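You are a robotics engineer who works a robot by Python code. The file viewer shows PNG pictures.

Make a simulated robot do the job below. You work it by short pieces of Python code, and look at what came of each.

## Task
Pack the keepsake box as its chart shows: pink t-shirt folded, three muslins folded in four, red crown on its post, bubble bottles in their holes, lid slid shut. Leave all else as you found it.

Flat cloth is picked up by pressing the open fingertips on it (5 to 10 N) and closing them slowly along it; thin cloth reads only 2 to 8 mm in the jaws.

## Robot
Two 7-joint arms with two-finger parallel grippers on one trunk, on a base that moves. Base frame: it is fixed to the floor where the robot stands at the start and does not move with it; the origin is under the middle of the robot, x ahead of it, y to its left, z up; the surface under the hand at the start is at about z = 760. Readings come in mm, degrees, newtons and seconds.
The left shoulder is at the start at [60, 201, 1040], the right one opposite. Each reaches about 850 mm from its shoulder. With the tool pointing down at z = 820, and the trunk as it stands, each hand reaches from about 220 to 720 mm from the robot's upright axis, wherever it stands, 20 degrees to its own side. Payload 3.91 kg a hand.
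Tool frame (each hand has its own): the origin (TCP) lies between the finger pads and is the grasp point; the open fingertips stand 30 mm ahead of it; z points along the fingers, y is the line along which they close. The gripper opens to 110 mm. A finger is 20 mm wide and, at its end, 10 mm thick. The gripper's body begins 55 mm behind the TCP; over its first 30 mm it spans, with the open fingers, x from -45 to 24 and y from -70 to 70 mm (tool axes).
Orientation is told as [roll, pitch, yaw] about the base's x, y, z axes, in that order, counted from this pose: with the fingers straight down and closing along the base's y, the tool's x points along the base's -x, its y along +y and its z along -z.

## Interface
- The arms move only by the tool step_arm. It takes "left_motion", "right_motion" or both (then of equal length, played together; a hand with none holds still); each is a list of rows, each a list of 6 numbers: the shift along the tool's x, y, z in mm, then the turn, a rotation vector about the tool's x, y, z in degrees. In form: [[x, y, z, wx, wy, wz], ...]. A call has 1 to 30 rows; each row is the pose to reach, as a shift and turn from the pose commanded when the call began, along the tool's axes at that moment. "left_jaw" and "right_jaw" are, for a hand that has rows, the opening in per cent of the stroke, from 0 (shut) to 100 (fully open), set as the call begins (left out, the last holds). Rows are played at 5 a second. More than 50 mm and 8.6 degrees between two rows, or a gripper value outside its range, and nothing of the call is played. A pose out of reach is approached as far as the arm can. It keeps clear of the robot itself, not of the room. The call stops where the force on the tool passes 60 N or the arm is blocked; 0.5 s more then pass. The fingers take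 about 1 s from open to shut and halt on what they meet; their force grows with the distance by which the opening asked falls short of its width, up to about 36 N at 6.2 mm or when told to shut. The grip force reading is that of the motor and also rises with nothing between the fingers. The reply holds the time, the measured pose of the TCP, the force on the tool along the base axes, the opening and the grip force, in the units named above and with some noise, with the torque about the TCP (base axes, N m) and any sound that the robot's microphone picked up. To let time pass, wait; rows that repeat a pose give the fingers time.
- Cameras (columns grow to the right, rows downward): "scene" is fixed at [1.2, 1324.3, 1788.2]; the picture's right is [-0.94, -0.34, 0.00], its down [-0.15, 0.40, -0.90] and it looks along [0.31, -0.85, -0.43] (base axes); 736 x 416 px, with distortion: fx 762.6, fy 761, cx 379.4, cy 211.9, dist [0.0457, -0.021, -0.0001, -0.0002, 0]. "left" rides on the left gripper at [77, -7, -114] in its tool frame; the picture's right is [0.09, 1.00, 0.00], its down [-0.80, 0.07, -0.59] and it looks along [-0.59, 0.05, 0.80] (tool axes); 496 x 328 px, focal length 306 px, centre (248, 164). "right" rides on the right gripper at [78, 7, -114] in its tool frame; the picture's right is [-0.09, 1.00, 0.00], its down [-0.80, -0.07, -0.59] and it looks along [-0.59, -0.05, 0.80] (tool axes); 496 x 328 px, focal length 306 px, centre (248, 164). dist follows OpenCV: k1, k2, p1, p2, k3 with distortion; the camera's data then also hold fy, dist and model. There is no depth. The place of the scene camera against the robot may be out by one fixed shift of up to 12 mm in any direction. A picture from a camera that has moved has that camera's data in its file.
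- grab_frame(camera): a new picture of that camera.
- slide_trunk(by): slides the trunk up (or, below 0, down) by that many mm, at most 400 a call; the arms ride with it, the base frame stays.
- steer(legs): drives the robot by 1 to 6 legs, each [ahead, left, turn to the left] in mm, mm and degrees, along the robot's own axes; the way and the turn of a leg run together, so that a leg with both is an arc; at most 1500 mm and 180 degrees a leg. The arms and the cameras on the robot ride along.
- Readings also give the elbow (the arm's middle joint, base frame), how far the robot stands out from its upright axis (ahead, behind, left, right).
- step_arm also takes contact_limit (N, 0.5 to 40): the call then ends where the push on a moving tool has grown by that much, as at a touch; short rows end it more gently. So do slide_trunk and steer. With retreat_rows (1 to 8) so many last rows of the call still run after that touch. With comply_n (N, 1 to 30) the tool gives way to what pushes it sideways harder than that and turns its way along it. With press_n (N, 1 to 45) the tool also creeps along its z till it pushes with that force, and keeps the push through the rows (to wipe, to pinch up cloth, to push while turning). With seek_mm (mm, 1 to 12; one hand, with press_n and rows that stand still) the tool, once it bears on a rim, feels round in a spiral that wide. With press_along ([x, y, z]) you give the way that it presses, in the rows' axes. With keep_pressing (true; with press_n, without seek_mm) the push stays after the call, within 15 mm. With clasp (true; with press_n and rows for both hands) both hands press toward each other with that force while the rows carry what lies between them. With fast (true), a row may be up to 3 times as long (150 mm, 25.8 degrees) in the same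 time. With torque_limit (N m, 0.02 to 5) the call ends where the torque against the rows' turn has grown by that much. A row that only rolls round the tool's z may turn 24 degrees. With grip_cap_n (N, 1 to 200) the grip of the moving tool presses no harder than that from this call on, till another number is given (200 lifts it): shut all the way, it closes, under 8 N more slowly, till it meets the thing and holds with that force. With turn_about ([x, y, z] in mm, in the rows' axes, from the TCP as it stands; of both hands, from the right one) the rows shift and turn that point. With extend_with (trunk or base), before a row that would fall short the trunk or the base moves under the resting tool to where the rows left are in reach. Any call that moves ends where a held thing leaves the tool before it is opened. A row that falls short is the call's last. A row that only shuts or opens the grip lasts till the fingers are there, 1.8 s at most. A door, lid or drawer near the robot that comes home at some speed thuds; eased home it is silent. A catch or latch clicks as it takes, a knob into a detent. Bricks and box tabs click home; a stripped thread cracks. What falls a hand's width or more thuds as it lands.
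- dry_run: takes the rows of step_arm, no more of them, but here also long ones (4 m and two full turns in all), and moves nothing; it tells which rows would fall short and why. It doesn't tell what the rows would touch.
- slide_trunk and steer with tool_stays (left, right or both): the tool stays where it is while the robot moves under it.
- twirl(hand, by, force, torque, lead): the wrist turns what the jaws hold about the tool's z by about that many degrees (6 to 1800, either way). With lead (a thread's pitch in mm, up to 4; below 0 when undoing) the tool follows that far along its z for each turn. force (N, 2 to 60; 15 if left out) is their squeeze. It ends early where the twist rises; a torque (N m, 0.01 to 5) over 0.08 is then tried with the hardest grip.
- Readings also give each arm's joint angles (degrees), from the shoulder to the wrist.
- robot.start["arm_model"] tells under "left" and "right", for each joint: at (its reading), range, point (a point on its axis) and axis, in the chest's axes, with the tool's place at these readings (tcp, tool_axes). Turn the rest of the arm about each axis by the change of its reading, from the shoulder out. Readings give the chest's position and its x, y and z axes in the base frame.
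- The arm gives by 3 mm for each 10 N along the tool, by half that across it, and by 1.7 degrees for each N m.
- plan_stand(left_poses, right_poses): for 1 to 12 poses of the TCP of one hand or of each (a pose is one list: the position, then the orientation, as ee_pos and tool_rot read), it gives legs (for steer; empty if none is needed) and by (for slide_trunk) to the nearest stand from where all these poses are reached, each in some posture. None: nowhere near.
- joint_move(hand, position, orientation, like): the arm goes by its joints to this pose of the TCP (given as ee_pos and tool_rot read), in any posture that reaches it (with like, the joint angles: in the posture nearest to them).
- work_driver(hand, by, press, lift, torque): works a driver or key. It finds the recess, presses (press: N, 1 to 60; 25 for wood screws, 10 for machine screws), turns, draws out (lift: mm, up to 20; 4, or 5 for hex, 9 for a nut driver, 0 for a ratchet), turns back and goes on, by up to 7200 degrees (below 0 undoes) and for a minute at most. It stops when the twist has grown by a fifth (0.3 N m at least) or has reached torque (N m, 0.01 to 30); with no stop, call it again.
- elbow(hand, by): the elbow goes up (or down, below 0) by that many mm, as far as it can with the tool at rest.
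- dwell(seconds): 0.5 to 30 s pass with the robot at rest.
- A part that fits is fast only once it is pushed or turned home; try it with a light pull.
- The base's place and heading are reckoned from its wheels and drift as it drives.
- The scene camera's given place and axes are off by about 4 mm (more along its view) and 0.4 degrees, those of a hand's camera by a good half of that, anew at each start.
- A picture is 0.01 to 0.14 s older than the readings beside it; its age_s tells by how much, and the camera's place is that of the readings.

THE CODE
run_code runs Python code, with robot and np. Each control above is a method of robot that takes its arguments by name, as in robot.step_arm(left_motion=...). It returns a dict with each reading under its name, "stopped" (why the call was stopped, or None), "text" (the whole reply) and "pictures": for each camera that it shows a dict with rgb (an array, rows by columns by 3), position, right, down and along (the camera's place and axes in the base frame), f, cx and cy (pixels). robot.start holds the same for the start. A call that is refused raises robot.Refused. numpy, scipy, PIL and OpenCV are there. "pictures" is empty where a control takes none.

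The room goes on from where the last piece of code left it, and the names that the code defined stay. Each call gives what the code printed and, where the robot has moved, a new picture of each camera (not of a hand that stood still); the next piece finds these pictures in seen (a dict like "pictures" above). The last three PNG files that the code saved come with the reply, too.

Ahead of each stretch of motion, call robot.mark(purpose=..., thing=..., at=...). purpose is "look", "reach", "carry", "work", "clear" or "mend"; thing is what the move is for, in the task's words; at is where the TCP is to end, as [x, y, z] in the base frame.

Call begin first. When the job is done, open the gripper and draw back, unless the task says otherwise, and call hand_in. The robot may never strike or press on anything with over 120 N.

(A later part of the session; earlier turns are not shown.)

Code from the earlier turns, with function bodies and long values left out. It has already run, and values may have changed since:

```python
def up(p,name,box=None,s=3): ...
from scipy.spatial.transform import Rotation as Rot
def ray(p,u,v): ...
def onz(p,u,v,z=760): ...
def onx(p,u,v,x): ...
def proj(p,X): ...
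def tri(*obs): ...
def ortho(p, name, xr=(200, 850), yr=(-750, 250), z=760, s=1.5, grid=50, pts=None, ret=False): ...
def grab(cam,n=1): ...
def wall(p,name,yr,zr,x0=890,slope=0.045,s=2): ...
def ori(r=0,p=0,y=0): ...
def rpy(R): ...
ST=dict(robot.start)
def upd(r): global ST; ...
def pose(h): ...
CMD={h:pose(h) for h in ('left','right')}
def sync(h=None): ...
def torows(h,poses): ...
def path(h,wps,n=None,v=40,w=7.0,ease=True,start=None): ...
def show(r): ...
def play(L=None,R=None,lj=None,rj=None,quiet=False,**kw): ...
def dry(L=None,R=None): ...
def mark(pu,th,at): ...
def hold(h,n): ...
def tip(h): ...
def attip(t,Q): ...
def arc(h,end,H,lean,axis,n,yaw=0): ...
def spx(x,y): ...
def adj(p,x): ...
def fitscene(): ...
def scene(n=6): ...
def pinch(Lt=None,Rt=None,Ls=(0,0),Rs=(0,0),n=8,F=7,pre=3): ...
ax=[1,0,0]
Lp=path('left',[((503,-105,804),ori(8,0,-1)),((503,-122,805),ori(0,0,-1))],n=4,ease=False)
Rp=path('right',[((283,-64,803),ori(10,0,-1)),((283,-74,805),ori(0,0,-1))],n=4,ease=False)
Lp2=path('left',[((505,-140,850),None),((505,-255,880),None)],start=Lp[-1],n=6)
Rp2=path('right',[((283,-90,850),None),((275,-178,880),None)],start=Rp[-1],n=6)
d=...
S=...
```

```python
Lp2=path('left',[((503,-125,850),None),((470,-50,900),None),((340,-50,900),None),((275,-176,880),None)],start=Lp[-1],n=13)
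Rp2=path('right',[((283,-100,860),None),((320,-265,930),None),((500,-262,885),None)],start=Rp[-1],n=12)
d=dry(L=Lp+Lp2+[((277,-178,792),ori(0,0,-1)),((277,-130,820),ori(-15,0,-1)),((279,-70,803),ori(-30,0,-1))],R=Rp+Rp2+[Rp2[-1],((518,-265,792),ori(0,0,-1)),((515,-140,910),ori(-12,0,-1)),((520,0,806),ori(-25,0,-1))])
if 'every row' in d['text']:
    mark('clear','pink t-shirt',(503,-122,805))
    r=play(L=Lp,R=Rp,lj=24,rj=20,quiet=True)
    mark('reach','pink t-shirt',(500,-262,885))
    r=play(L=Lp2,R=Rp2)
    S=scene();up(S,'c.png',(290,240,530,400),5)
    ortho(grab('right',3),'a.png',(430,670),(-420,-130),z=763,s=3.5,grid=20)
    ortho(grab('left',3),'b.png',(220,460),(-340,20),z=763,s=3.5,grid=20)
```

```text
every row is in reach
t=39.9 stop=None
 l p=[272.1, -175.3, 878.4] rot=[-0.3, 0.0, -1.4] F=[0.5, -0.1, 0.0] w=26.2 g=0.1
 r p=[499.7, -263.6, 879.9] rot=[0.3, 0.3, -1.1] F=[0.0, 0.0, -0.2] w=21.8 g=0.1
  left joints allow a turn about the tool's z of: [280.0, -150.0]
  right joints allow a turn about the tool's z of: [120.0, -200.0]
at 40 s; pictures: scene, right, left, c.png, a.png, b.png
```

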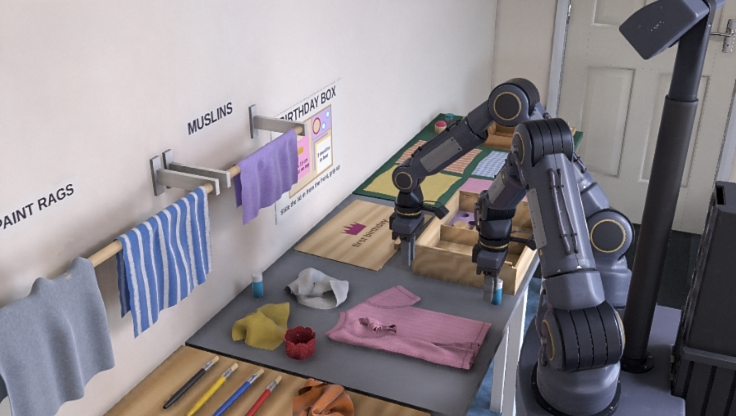

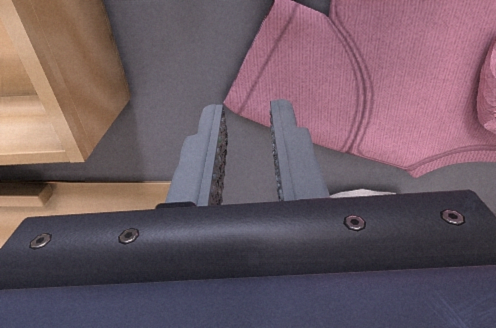

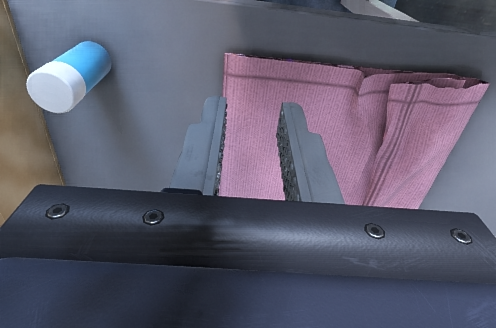

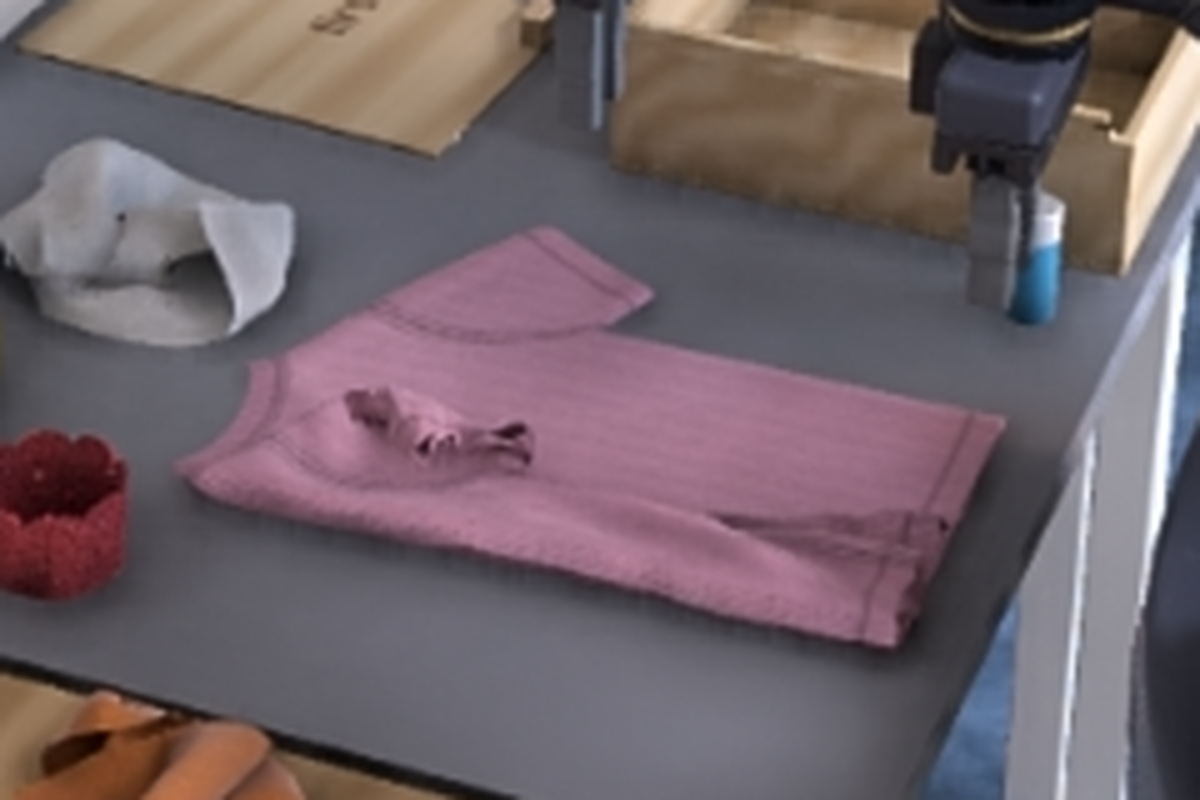

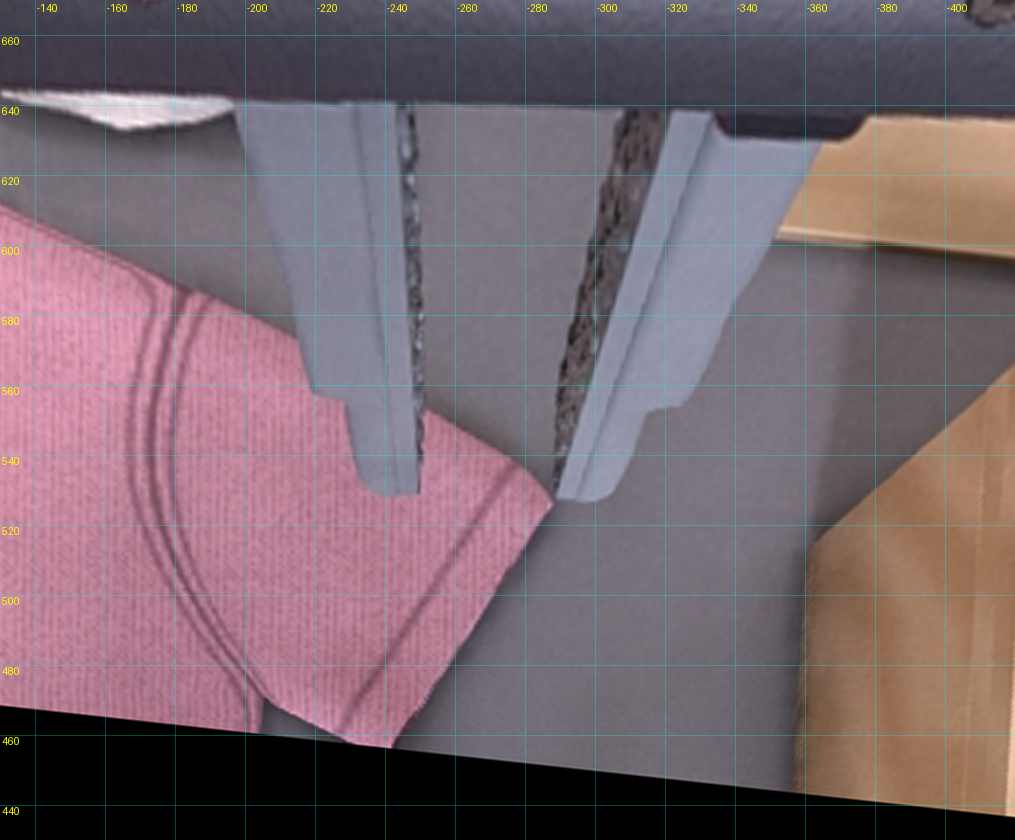

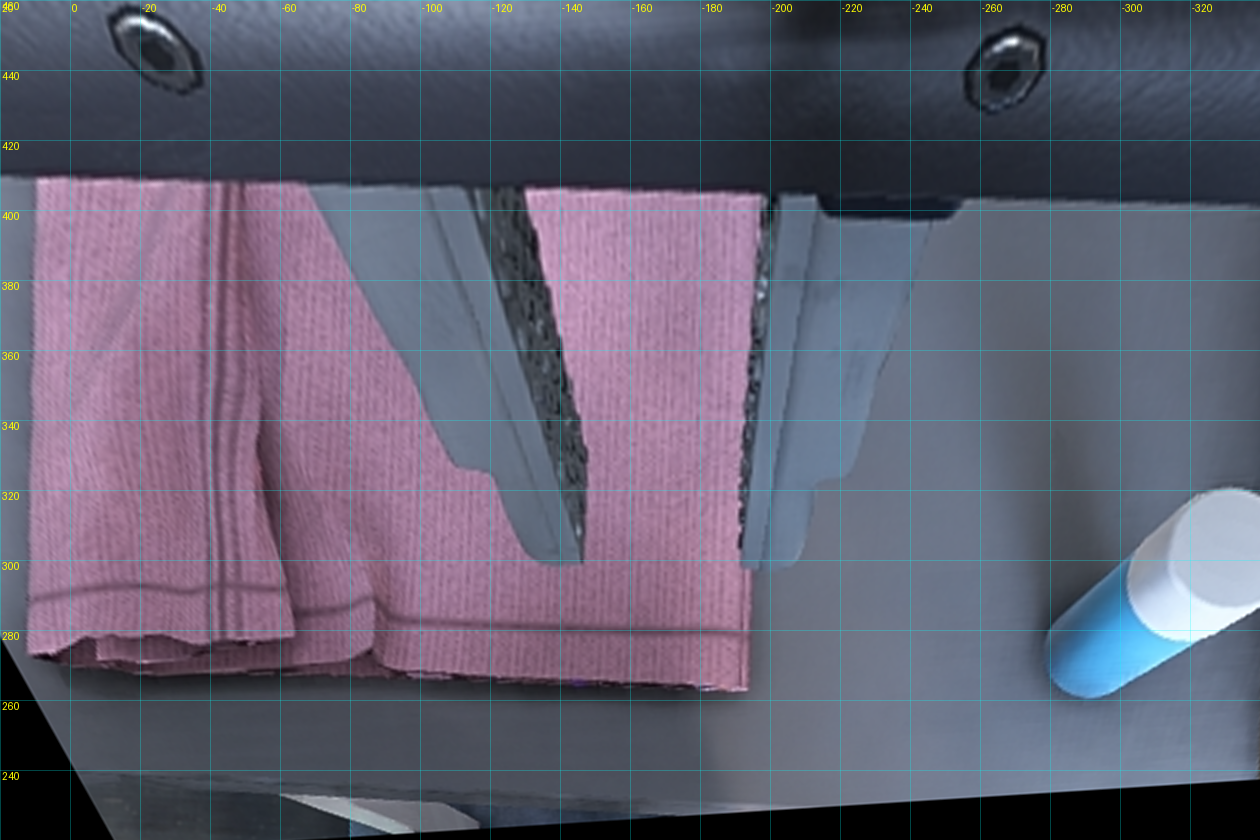

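```python
S=scene(16);up(S,'a.png',(340,305,410,345),16);up(grab('right',4),'b.png',(396,0,496,190),5)
ortho(S,'c.png',(420,640),(-200,40),z=770,s=4,grid=20)
```

```text
at 40 s; pictures: a.png, b.png, c.png
```

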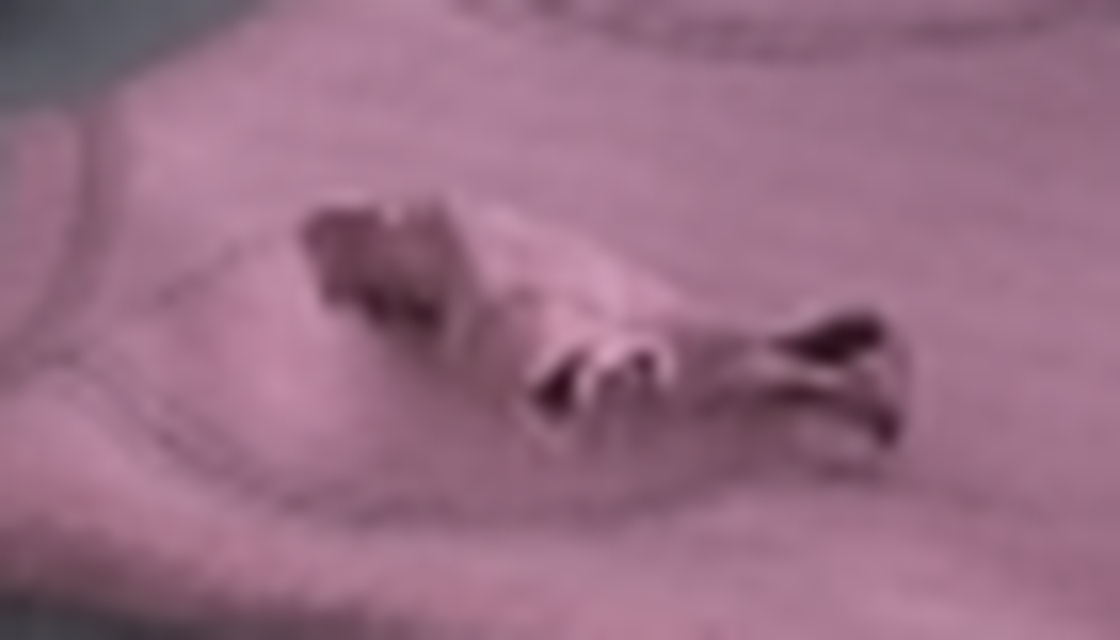

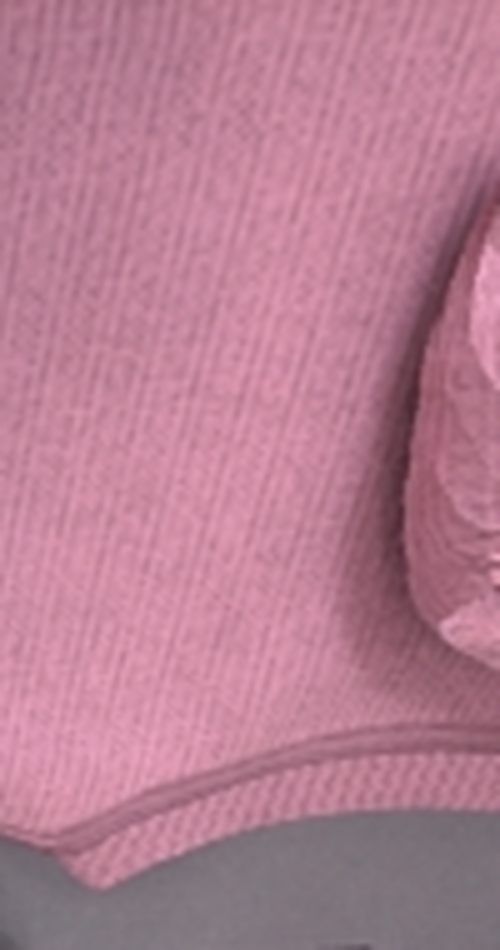

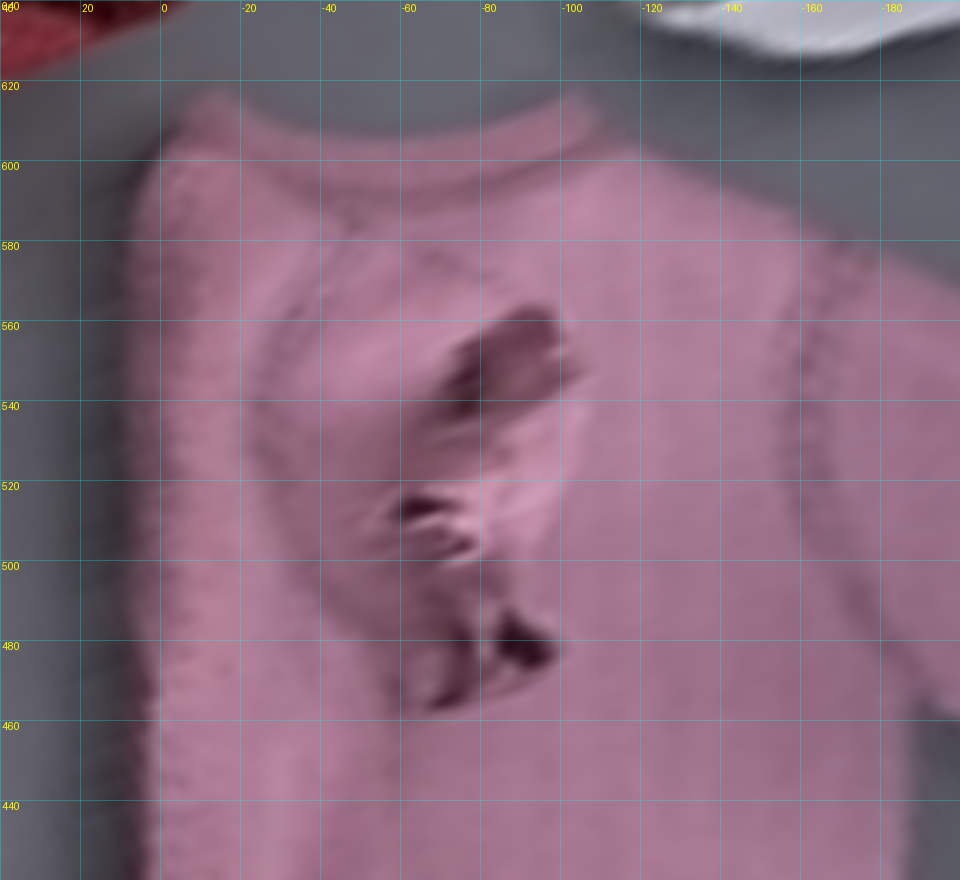

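```python
mark('reach','pink t-shirt',(523,-261,792))
r=play(L=path('left',[((274,-179,825),ori(0,0,-1)),((274,-179,797),None)],v=30),R=path('right',[((523,-260,825),ori(0,0,-1)),((523,-260,797),None)],v=30),lj=18,rj=22)
mark('work','pink t-shirt',(523,-252,792))
r=pinch(1,1,(0,7),(0,9),n=9,pre=4)
up(grab('left',3),'a.png',(100,20,400,220),3);up(grab('right',3),'b.png',(100,20,400,220),3)
```

```text
t=41.9 stop=None
 l p=[271.7, -177.9, 796.0] rot=[-0.2, -0.1, -1.4] F=[0.3, -0.5, 0.1] w=20.1 g=0.1
 r p=[522.3, -260.7, 792.8] rot=[0.4, 0.3, -1.1] F=[0.1, 0.1, 2.2] w=23.8 g=0.0
  left joints allow a turn about the tool's z of: [280.0, -150.0]
  right joints allow a turn about the tool's z of: [100.0, -200.0]
t=42.9 stop=None
 l p=[271.5, -178.1, 792.0] rot=[-0.2, -0.1, -1.4] F=[0.8, 1.1, 7.0] w=20.1 g=0.4
 r p=[522.5, -261.0, 792.4] rot=[0.3, 0.3, -1.1] F=[-0.8, 0.1, 6.7] w=23.8 g=0.1
  left_mean force: [0.85, 0.52, 3.22]
  right_mean force: [-0.65, 0.53, 5.14]
  left joints allow a turn about the tool's z of: [280.0, -150.0]
  right joints allow a turn about the tool's z of: [100.0, -200.0]
t=45.0 stop=None
 l p=[271.7, -172.6, 792.1] rot=[-0.3, -0.3, -1.4] F=[0.0, -2.3, 7.2] w=1.7 g=14.9
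 r p=[522.3, -253.2, 792.3] rot=[0.0, 0.1, -1.1] F=[0.3, -1.6, 6.7] w=1.7 g=24.2
  left joints allow a turn about the tool's z of: [280.0, -150.0]
  right joints allow a turn about the tool's z of: [100.0, -210.0]
at 45 s; pictures: scene, right, left, a.png, b.png
```

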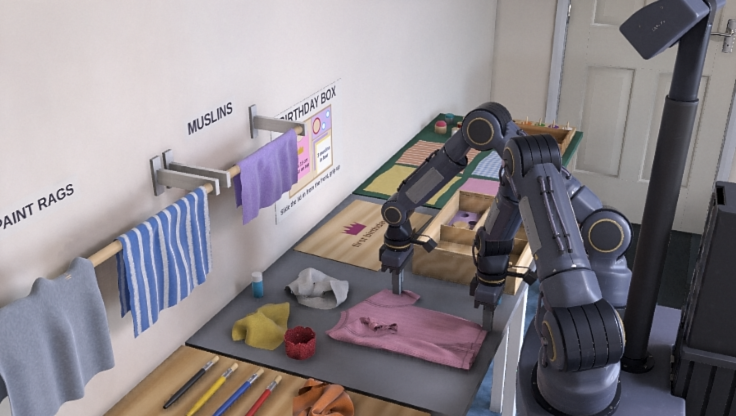

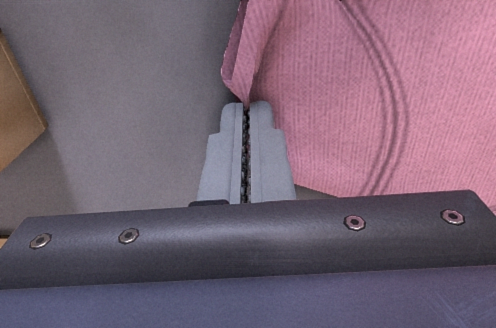

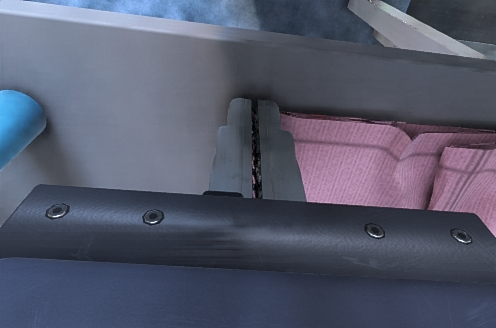

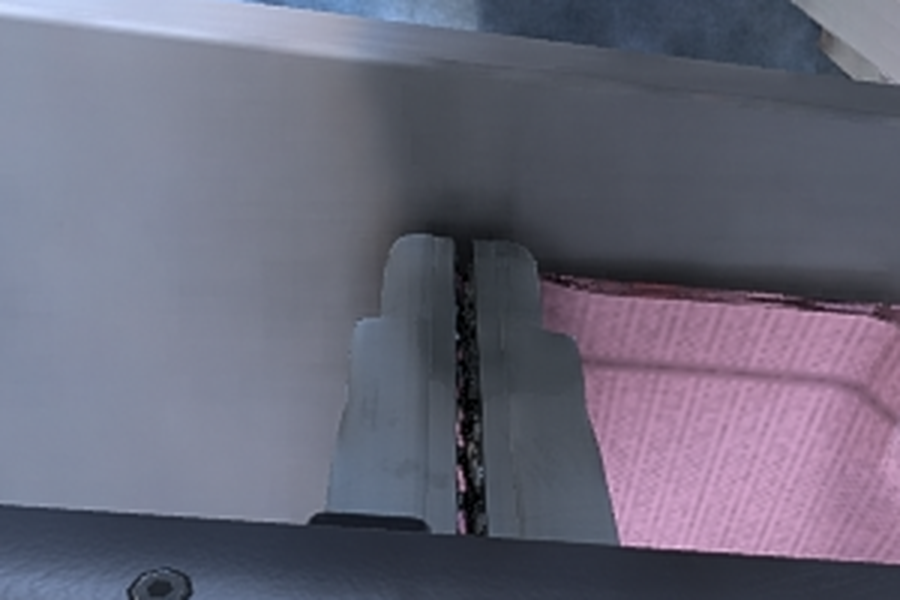

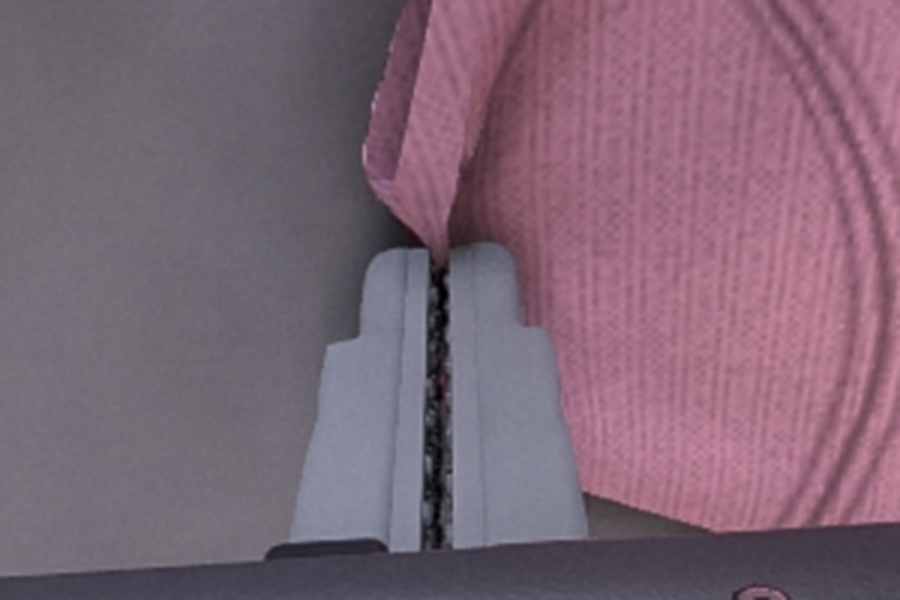

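```python
_play=play
def play(L=None,R=None,**kw):
    r=_play(L=L,R=R,**kw)
    for h,S_ in (('left',L),('right',R)):
        if S_ and np.linalg.norm(ST[h+'_contact_force'])<1.5 and np.linalg.norm(pose(h)[0]-CMD[h][0])>2.0: CMD[h]=(pose(h)[0],CMD[h][1])
    return r
Rp=arc('right',(525,-32,784),98,-25,ax,14);Lp=arc('left',(275,-82,777),30,-30,ax,14)
d=dry(L=Lp,R=Rp)
mark('work','pink t-shirt',Rp[-1][0])
r=play(L=Lp,R=Rp)
S=scene();ortho(S,'a.png',(220,700),(-400,180),z=763,s=2)
up(grab('left',3),'b.png',(0,0,496,220),2.5)
up(grab('right',3),'c.png',(0,0,496,220),2.5)
```

```text
every row is in reach
t=48.7 stop=None
 l p=[274.6, -65.7, 799.8] rot=[-30.1, -0.7, -1.1] F=[0.1, -0.5, 0.6] w=1.7 g=15.3
 r p=[524.4, -18.1, 809.6] rot=[-24.8, -0.3, -0.9] F=[0.0, 0.2, 0.0] w=2.0 g=8.0
  left joints allow a turn about the tool's z of: [130.0, -250.0]
  right joints allow a turn about the tool's z of: [60.0, -230.0]
at 49 s; pictures: scene, right, left, a.png, b.png, c.png
```

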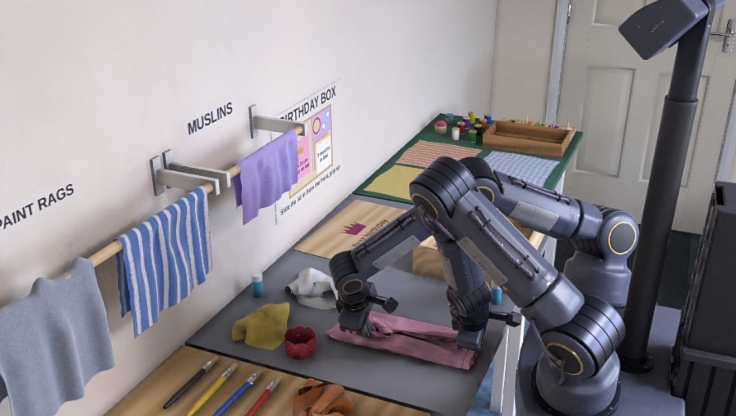

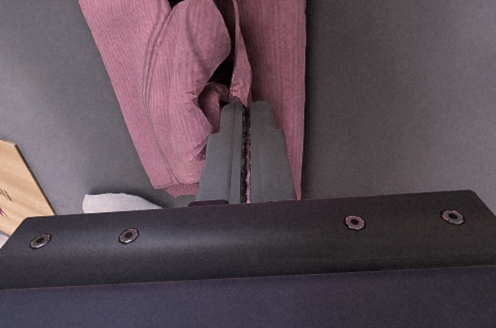

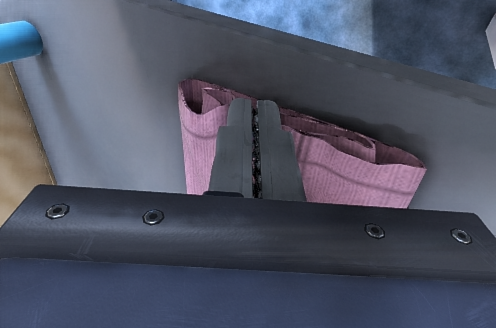

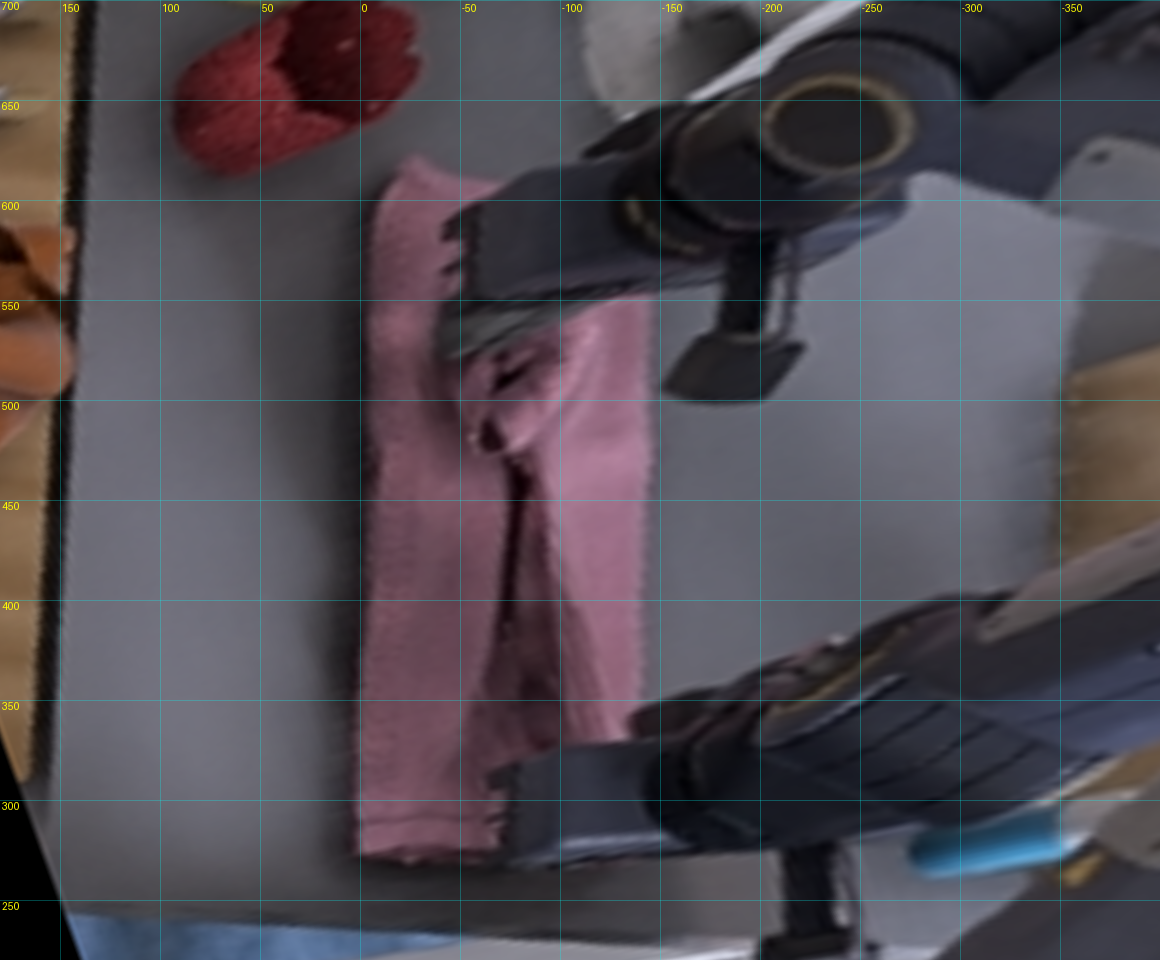

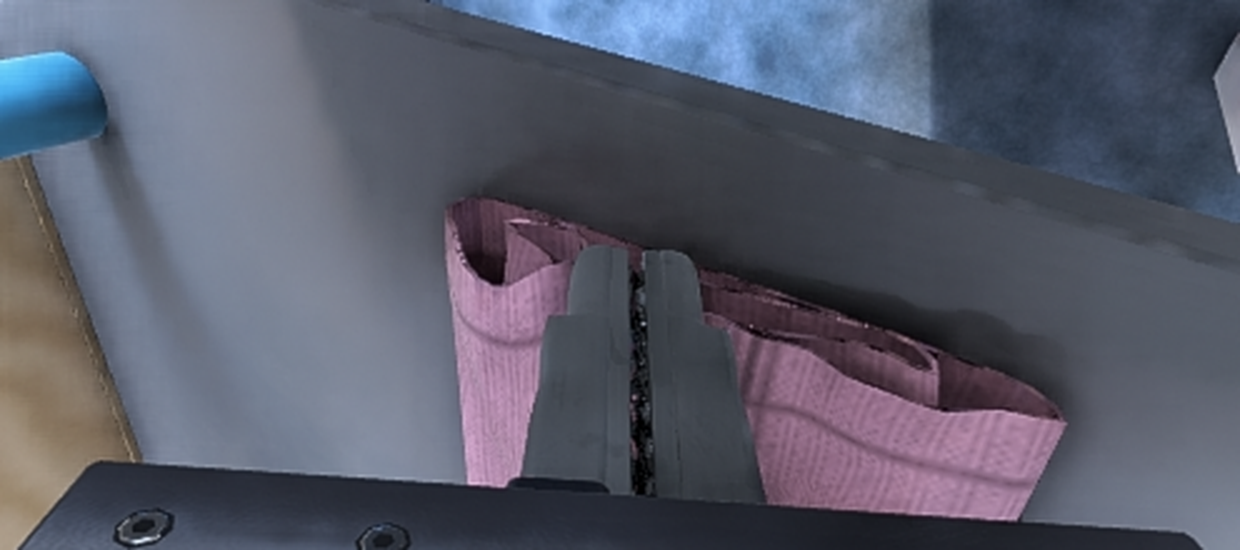

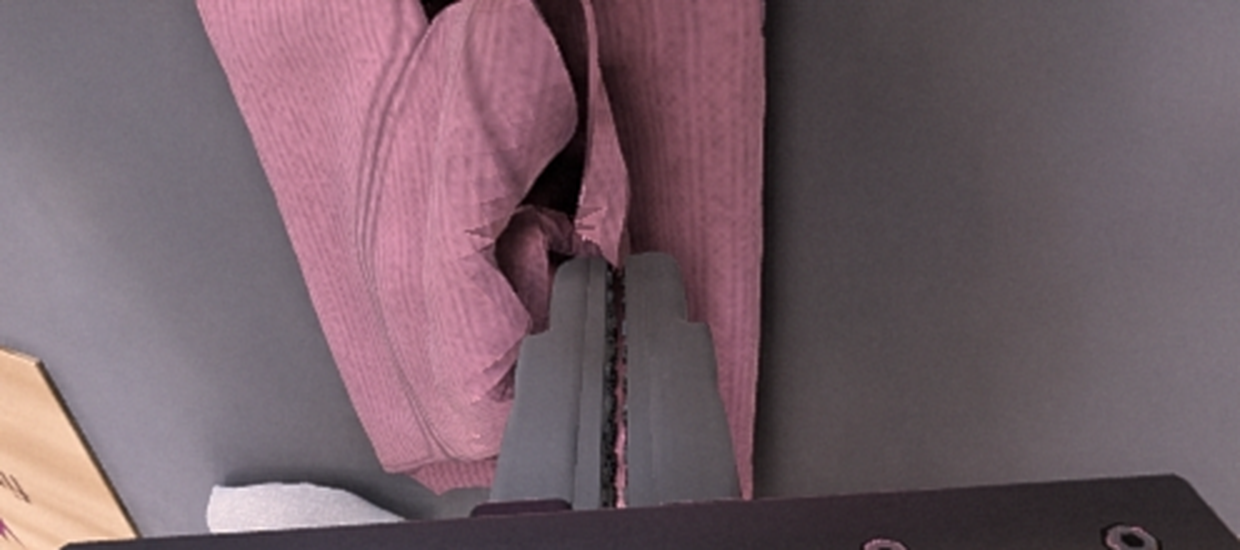

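```python
def oriT(yaw,rx=0,ry=0): return Rot.from_euler('xy',[rx,ry],degrees=True)*ori(0,0,yaw)
Lp=path('left',[((275,-58,803),ori(-10,0,-1)),((275,-48,805),ori(0,0,-1))],n=4,ease=False)
Rp=path('right',[((525,-5,808),ori(-8,0,-1)),((525,8,808),ori(0,0,-1))],n=4,ease=False)
Lp2=path('left',[((275,-40,850),ori(0,0,-6)),((290,20,885),oriT(-50,-5)),((290,10,875),oriT(-91,-8))],start=Lp[-1],n=15)
Rp2=path('right',[((525,5,850),ori(0,0,5)),((470,-150,900),oriT(50,5)),((290,-150,875),oriT(89,8))],start=Rp[-1],n=15)
d=dry(L=Lp+Lp2+[attip((292,-8,764),oriT(-91,-8)),attip((435,-8,880),oriT(-91,-8,12)),attip((556,-12,790),oriT(-91,-8,25))],R=Rp+Rp2+[attip((292,-133,764),oriT(89,8)),attip((435,-133,880),oriT(89,8,12)),attip((556,-137,790),oriT(89,8,25))])
if 'every row' in d['text']:
    mark('clear','pink t-shirt',(525,8,808))
    r=play(L=Lp,R=Rp,lj=22,rj=24,quiet=True)
    mark('reach','pink t-shirt',(290,-150,875))
    r=play(L=Lp2,R=Rp2,lj=33,rj=33)
    S=scene();up(S,'c.png',(290,240,530,400),5)
    ortho(grab('right',3),'a.png',(220,500),(-240,60),z=765,s=3,grid=20)
    ortho(grab('left',3),'b.png',(220,500),(-240,60),z=765,s=3,grid=20)
```

```text
every row is in reach
t=54.1 stop=None
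 l p=[289.6, 10.0, 874.9] rot=[0.0, -7.9, -90.9] F=[0.9, 0.3, 0.4] w=36.7 g=0.0
 r p=[291.2, -150.2, 874.6] rot=[0.3, -8.1, 88.8] F=[0.1, -0.1, -0.3] w=36.0 g=0.1
  left joints allow a turn about the tool's z of: [180.0, -290.0]
  right joints allow a turn about the tool's z of: [320.0, -160.0]
at 54 s; pictures: scene, right, left, c.png, a.png, b.png
```

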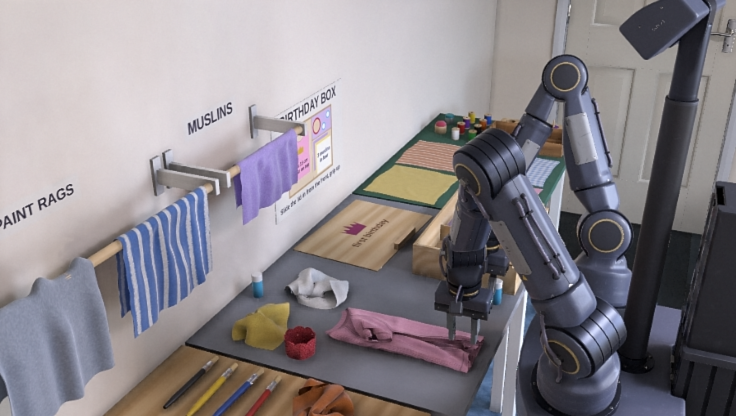

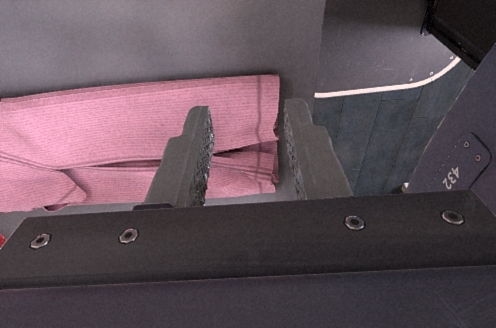

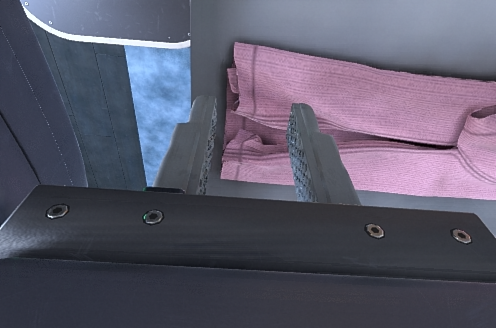

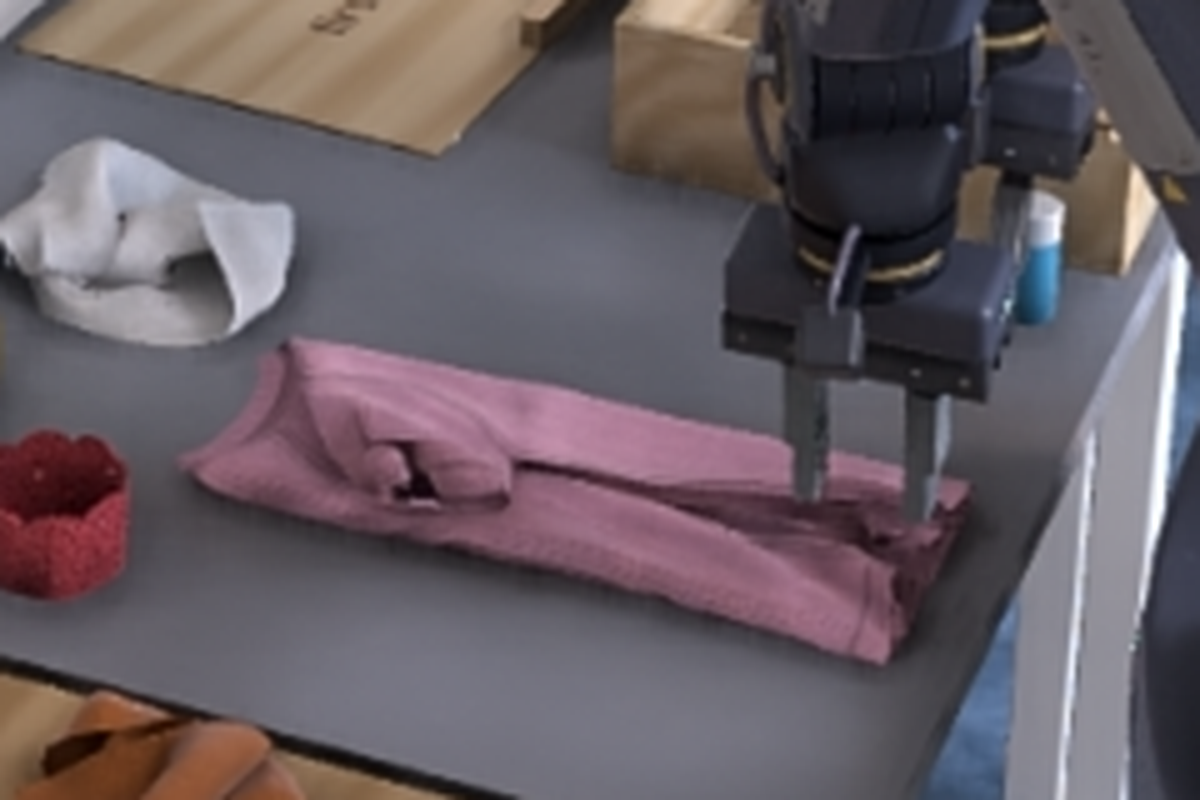

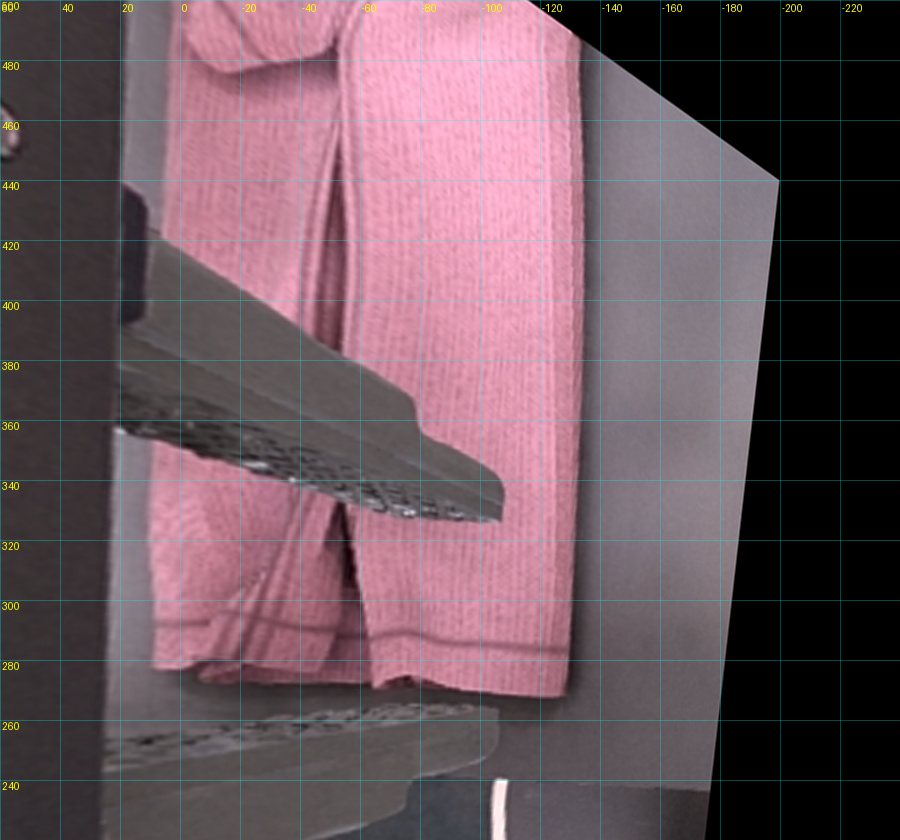

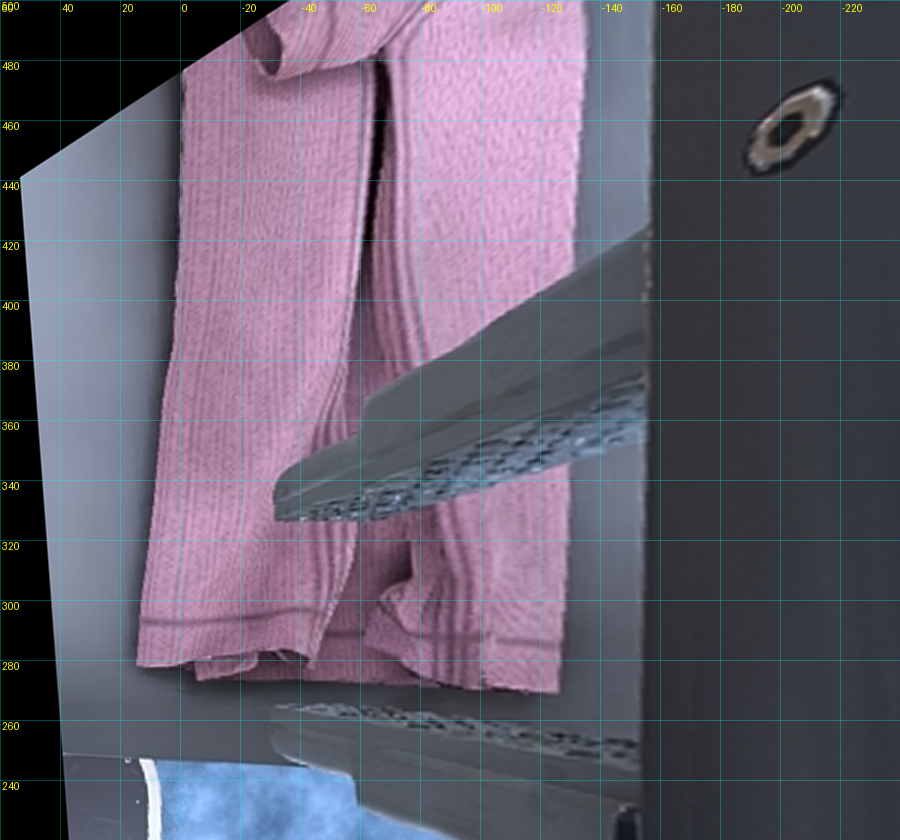

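```python
S=scene(10);ortho(S,'a.png',(240,660),(-200,60),z=765,s=2.5,grid=20)
```

```text
at 54 s; pictures: a.png
```

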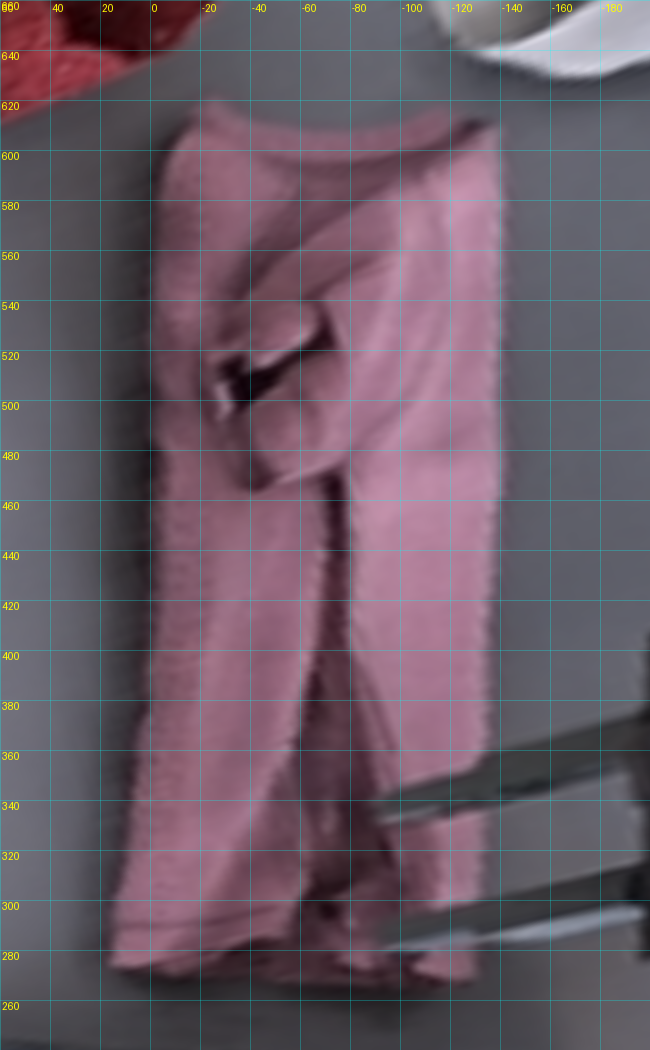

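```python
QL=oriT(-92,-8);QR=oriT(88,8)
Lp=path('left',[attip((303,1,795),QL),attip((303,1,770),QL)],v=30);Rp=path('right',[attip((295,-119,795),QR),attip((295,-119,770),QR)],v=30)
d=dry(L=Lp,R=Rp)
if 'every row' in d['text']:
    mark('reach','pink t-shirt',Lp[-1][0])
    r=play(L=Lp,R=Rp)
    mark('work','pink t-shirt',Lp[-1][0]+[15,0,-5])
    r=pinch(1,1,(14,-0.5),(14,-0.5),n=12,pre=4)
    up(grab('left',3),'a.png',(100,20,400,220),3);up(grab('right',3),'b.png',(100,20,400,220),3)
```

```text
every row is in reach
t=55.3 stop=None
 l p=[303.1, 5.0, 799.6] rot=[0.0, -7.9, -92.0] F=[0.4, -0.2, 0.4] w=36.7 g=0.0
 r p=[295.5, -123.4, 799.9] rot=[0.4, -8.3, 87.9] F=[0.1, -0.1, 0.3] w=36.0 g=0.0
  left joints allow a turn about the tool's z of: [180.0, -300.0]
  right joints allow a turn about the tool's z of: [320.0, -170.0]
t=56.5 stop=None
 l p=[302.3, 4.3, 792.8] rot=[0.1, -7.8, -91.9] F=[0.7, -0.2, 0.7] w=36.7 g=0.0
 r p=[295.4, -122.7, 794.0] rot=[0.3, -8.3, 88.0] F=[-0.1, 0.6, 1.0] w=36.0 g=0.1
  left_mean force: [0.54, -0.26, 0.29]
  right_mean force: [0.14, 0.27, 0.54]
  left joints allow a turn about the tool's z of: [180.0, -300.0]
  right joints allow a turn about the tool's z of: [320.0, -170.0]
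t=59.4 stop=None
 l p=[315.7, 4.1, 791.9] rot=[0.1, -8.1, -92.0] F=[-0.1, 0.4, 7.5] w=3.7 g=25.4
 r p=[308.4, -122.7, 792.9] rot=[0.7, -8.5, 87.9] F=[-2.2, 0.3, 8.6] w=5.8 g=5.1
  left joints allow a turn about the tool's z of: [180.0, -300.0]
  right joints allow a turn about the tool's z of: [320.0, -160.0]
at 59 s; pictures: scene, right, left, a.png, b.png
```

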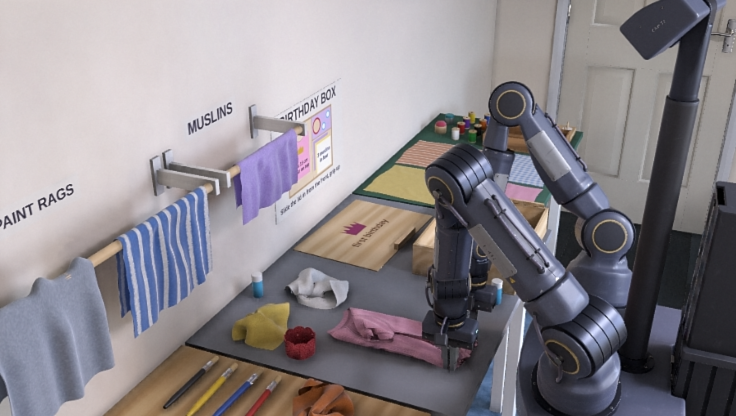

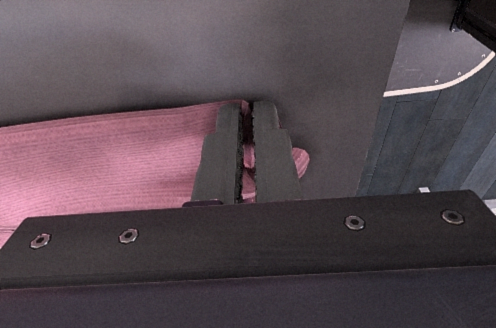

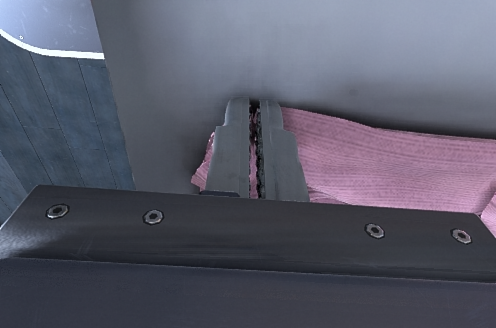

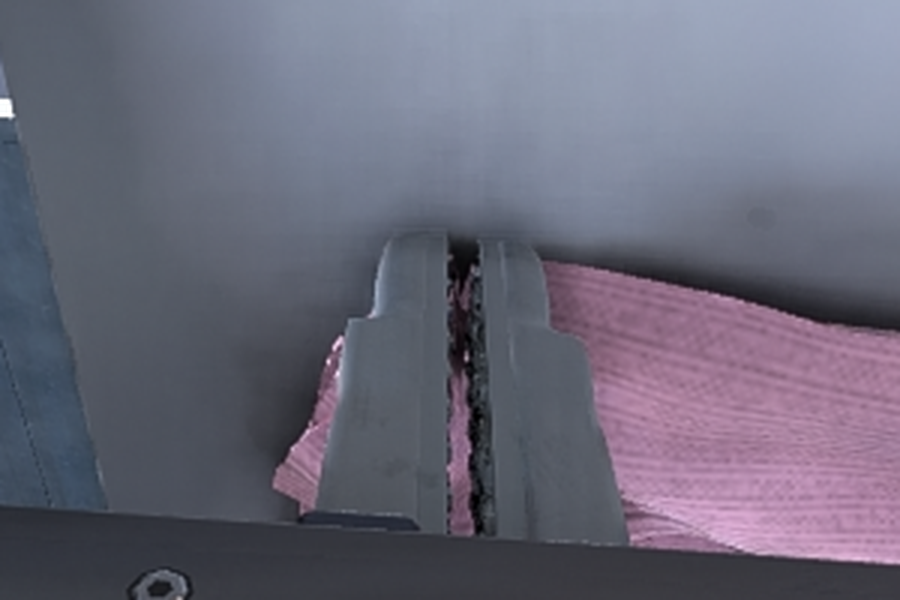

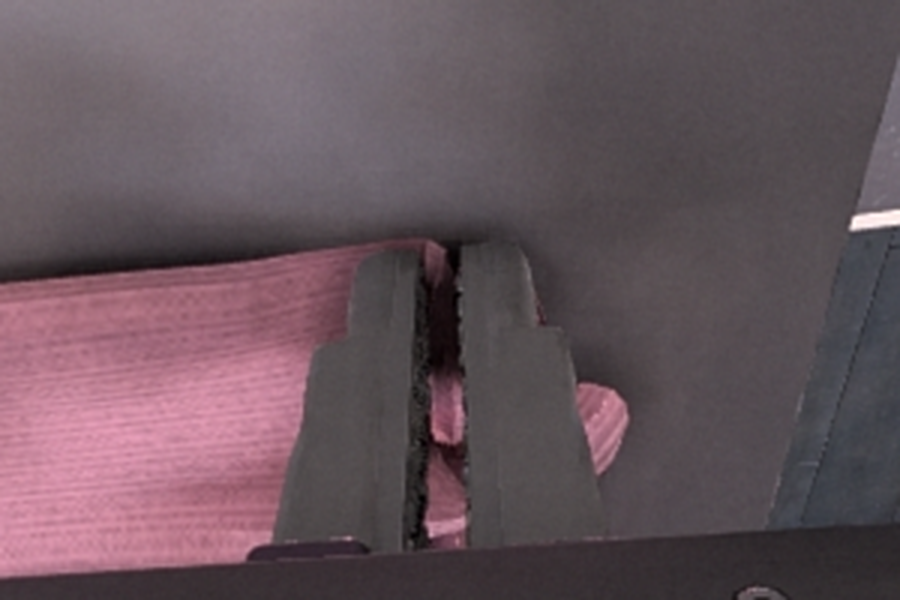

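```python
ay=[0.035,1,0]
Lp=arc('left',(555,-10,790),98,22,ay,18);Rp=arc('right',(550,-131,790),98,22,ay,18)
d=dry(L=Lp,R=Rp)
if 'every row' in d['text']:
    mark('work','pink t-shirt',Lp[-1][0])
    r=play(L=Lp,R=Rp,grip_cap_n=30)
    S=scene();up(S,'c.png',(290,240,530,400),5)
    up(grab('left',3),'a.png',(0,0,496,220),2.5);up(grab('right',3),'b.png',(0,0,496,220),2.5)
```

```text
every row is in reach
t=63.4 stop=None
 l p=[568.0, -6.4, 814.8] rot=[-22.0, -7.2, -89.0] F=[0.4, -0.5, -0.1] w=3.7 g=24.2
 r p=[562.2, -135.7, 816.1] rot=[22.5, -7.5, 85.0] F=[0.1, 0.2, 0.1] w=3.4 g=27.7
  left joints allow a turn about the tool's z of: [110.0, -250.0]
  right joints allow a turn about the tool's z of: [270.0, -110.0]
at 63 s; pictures: scene, right, left, c.png, a.png, b.png
```

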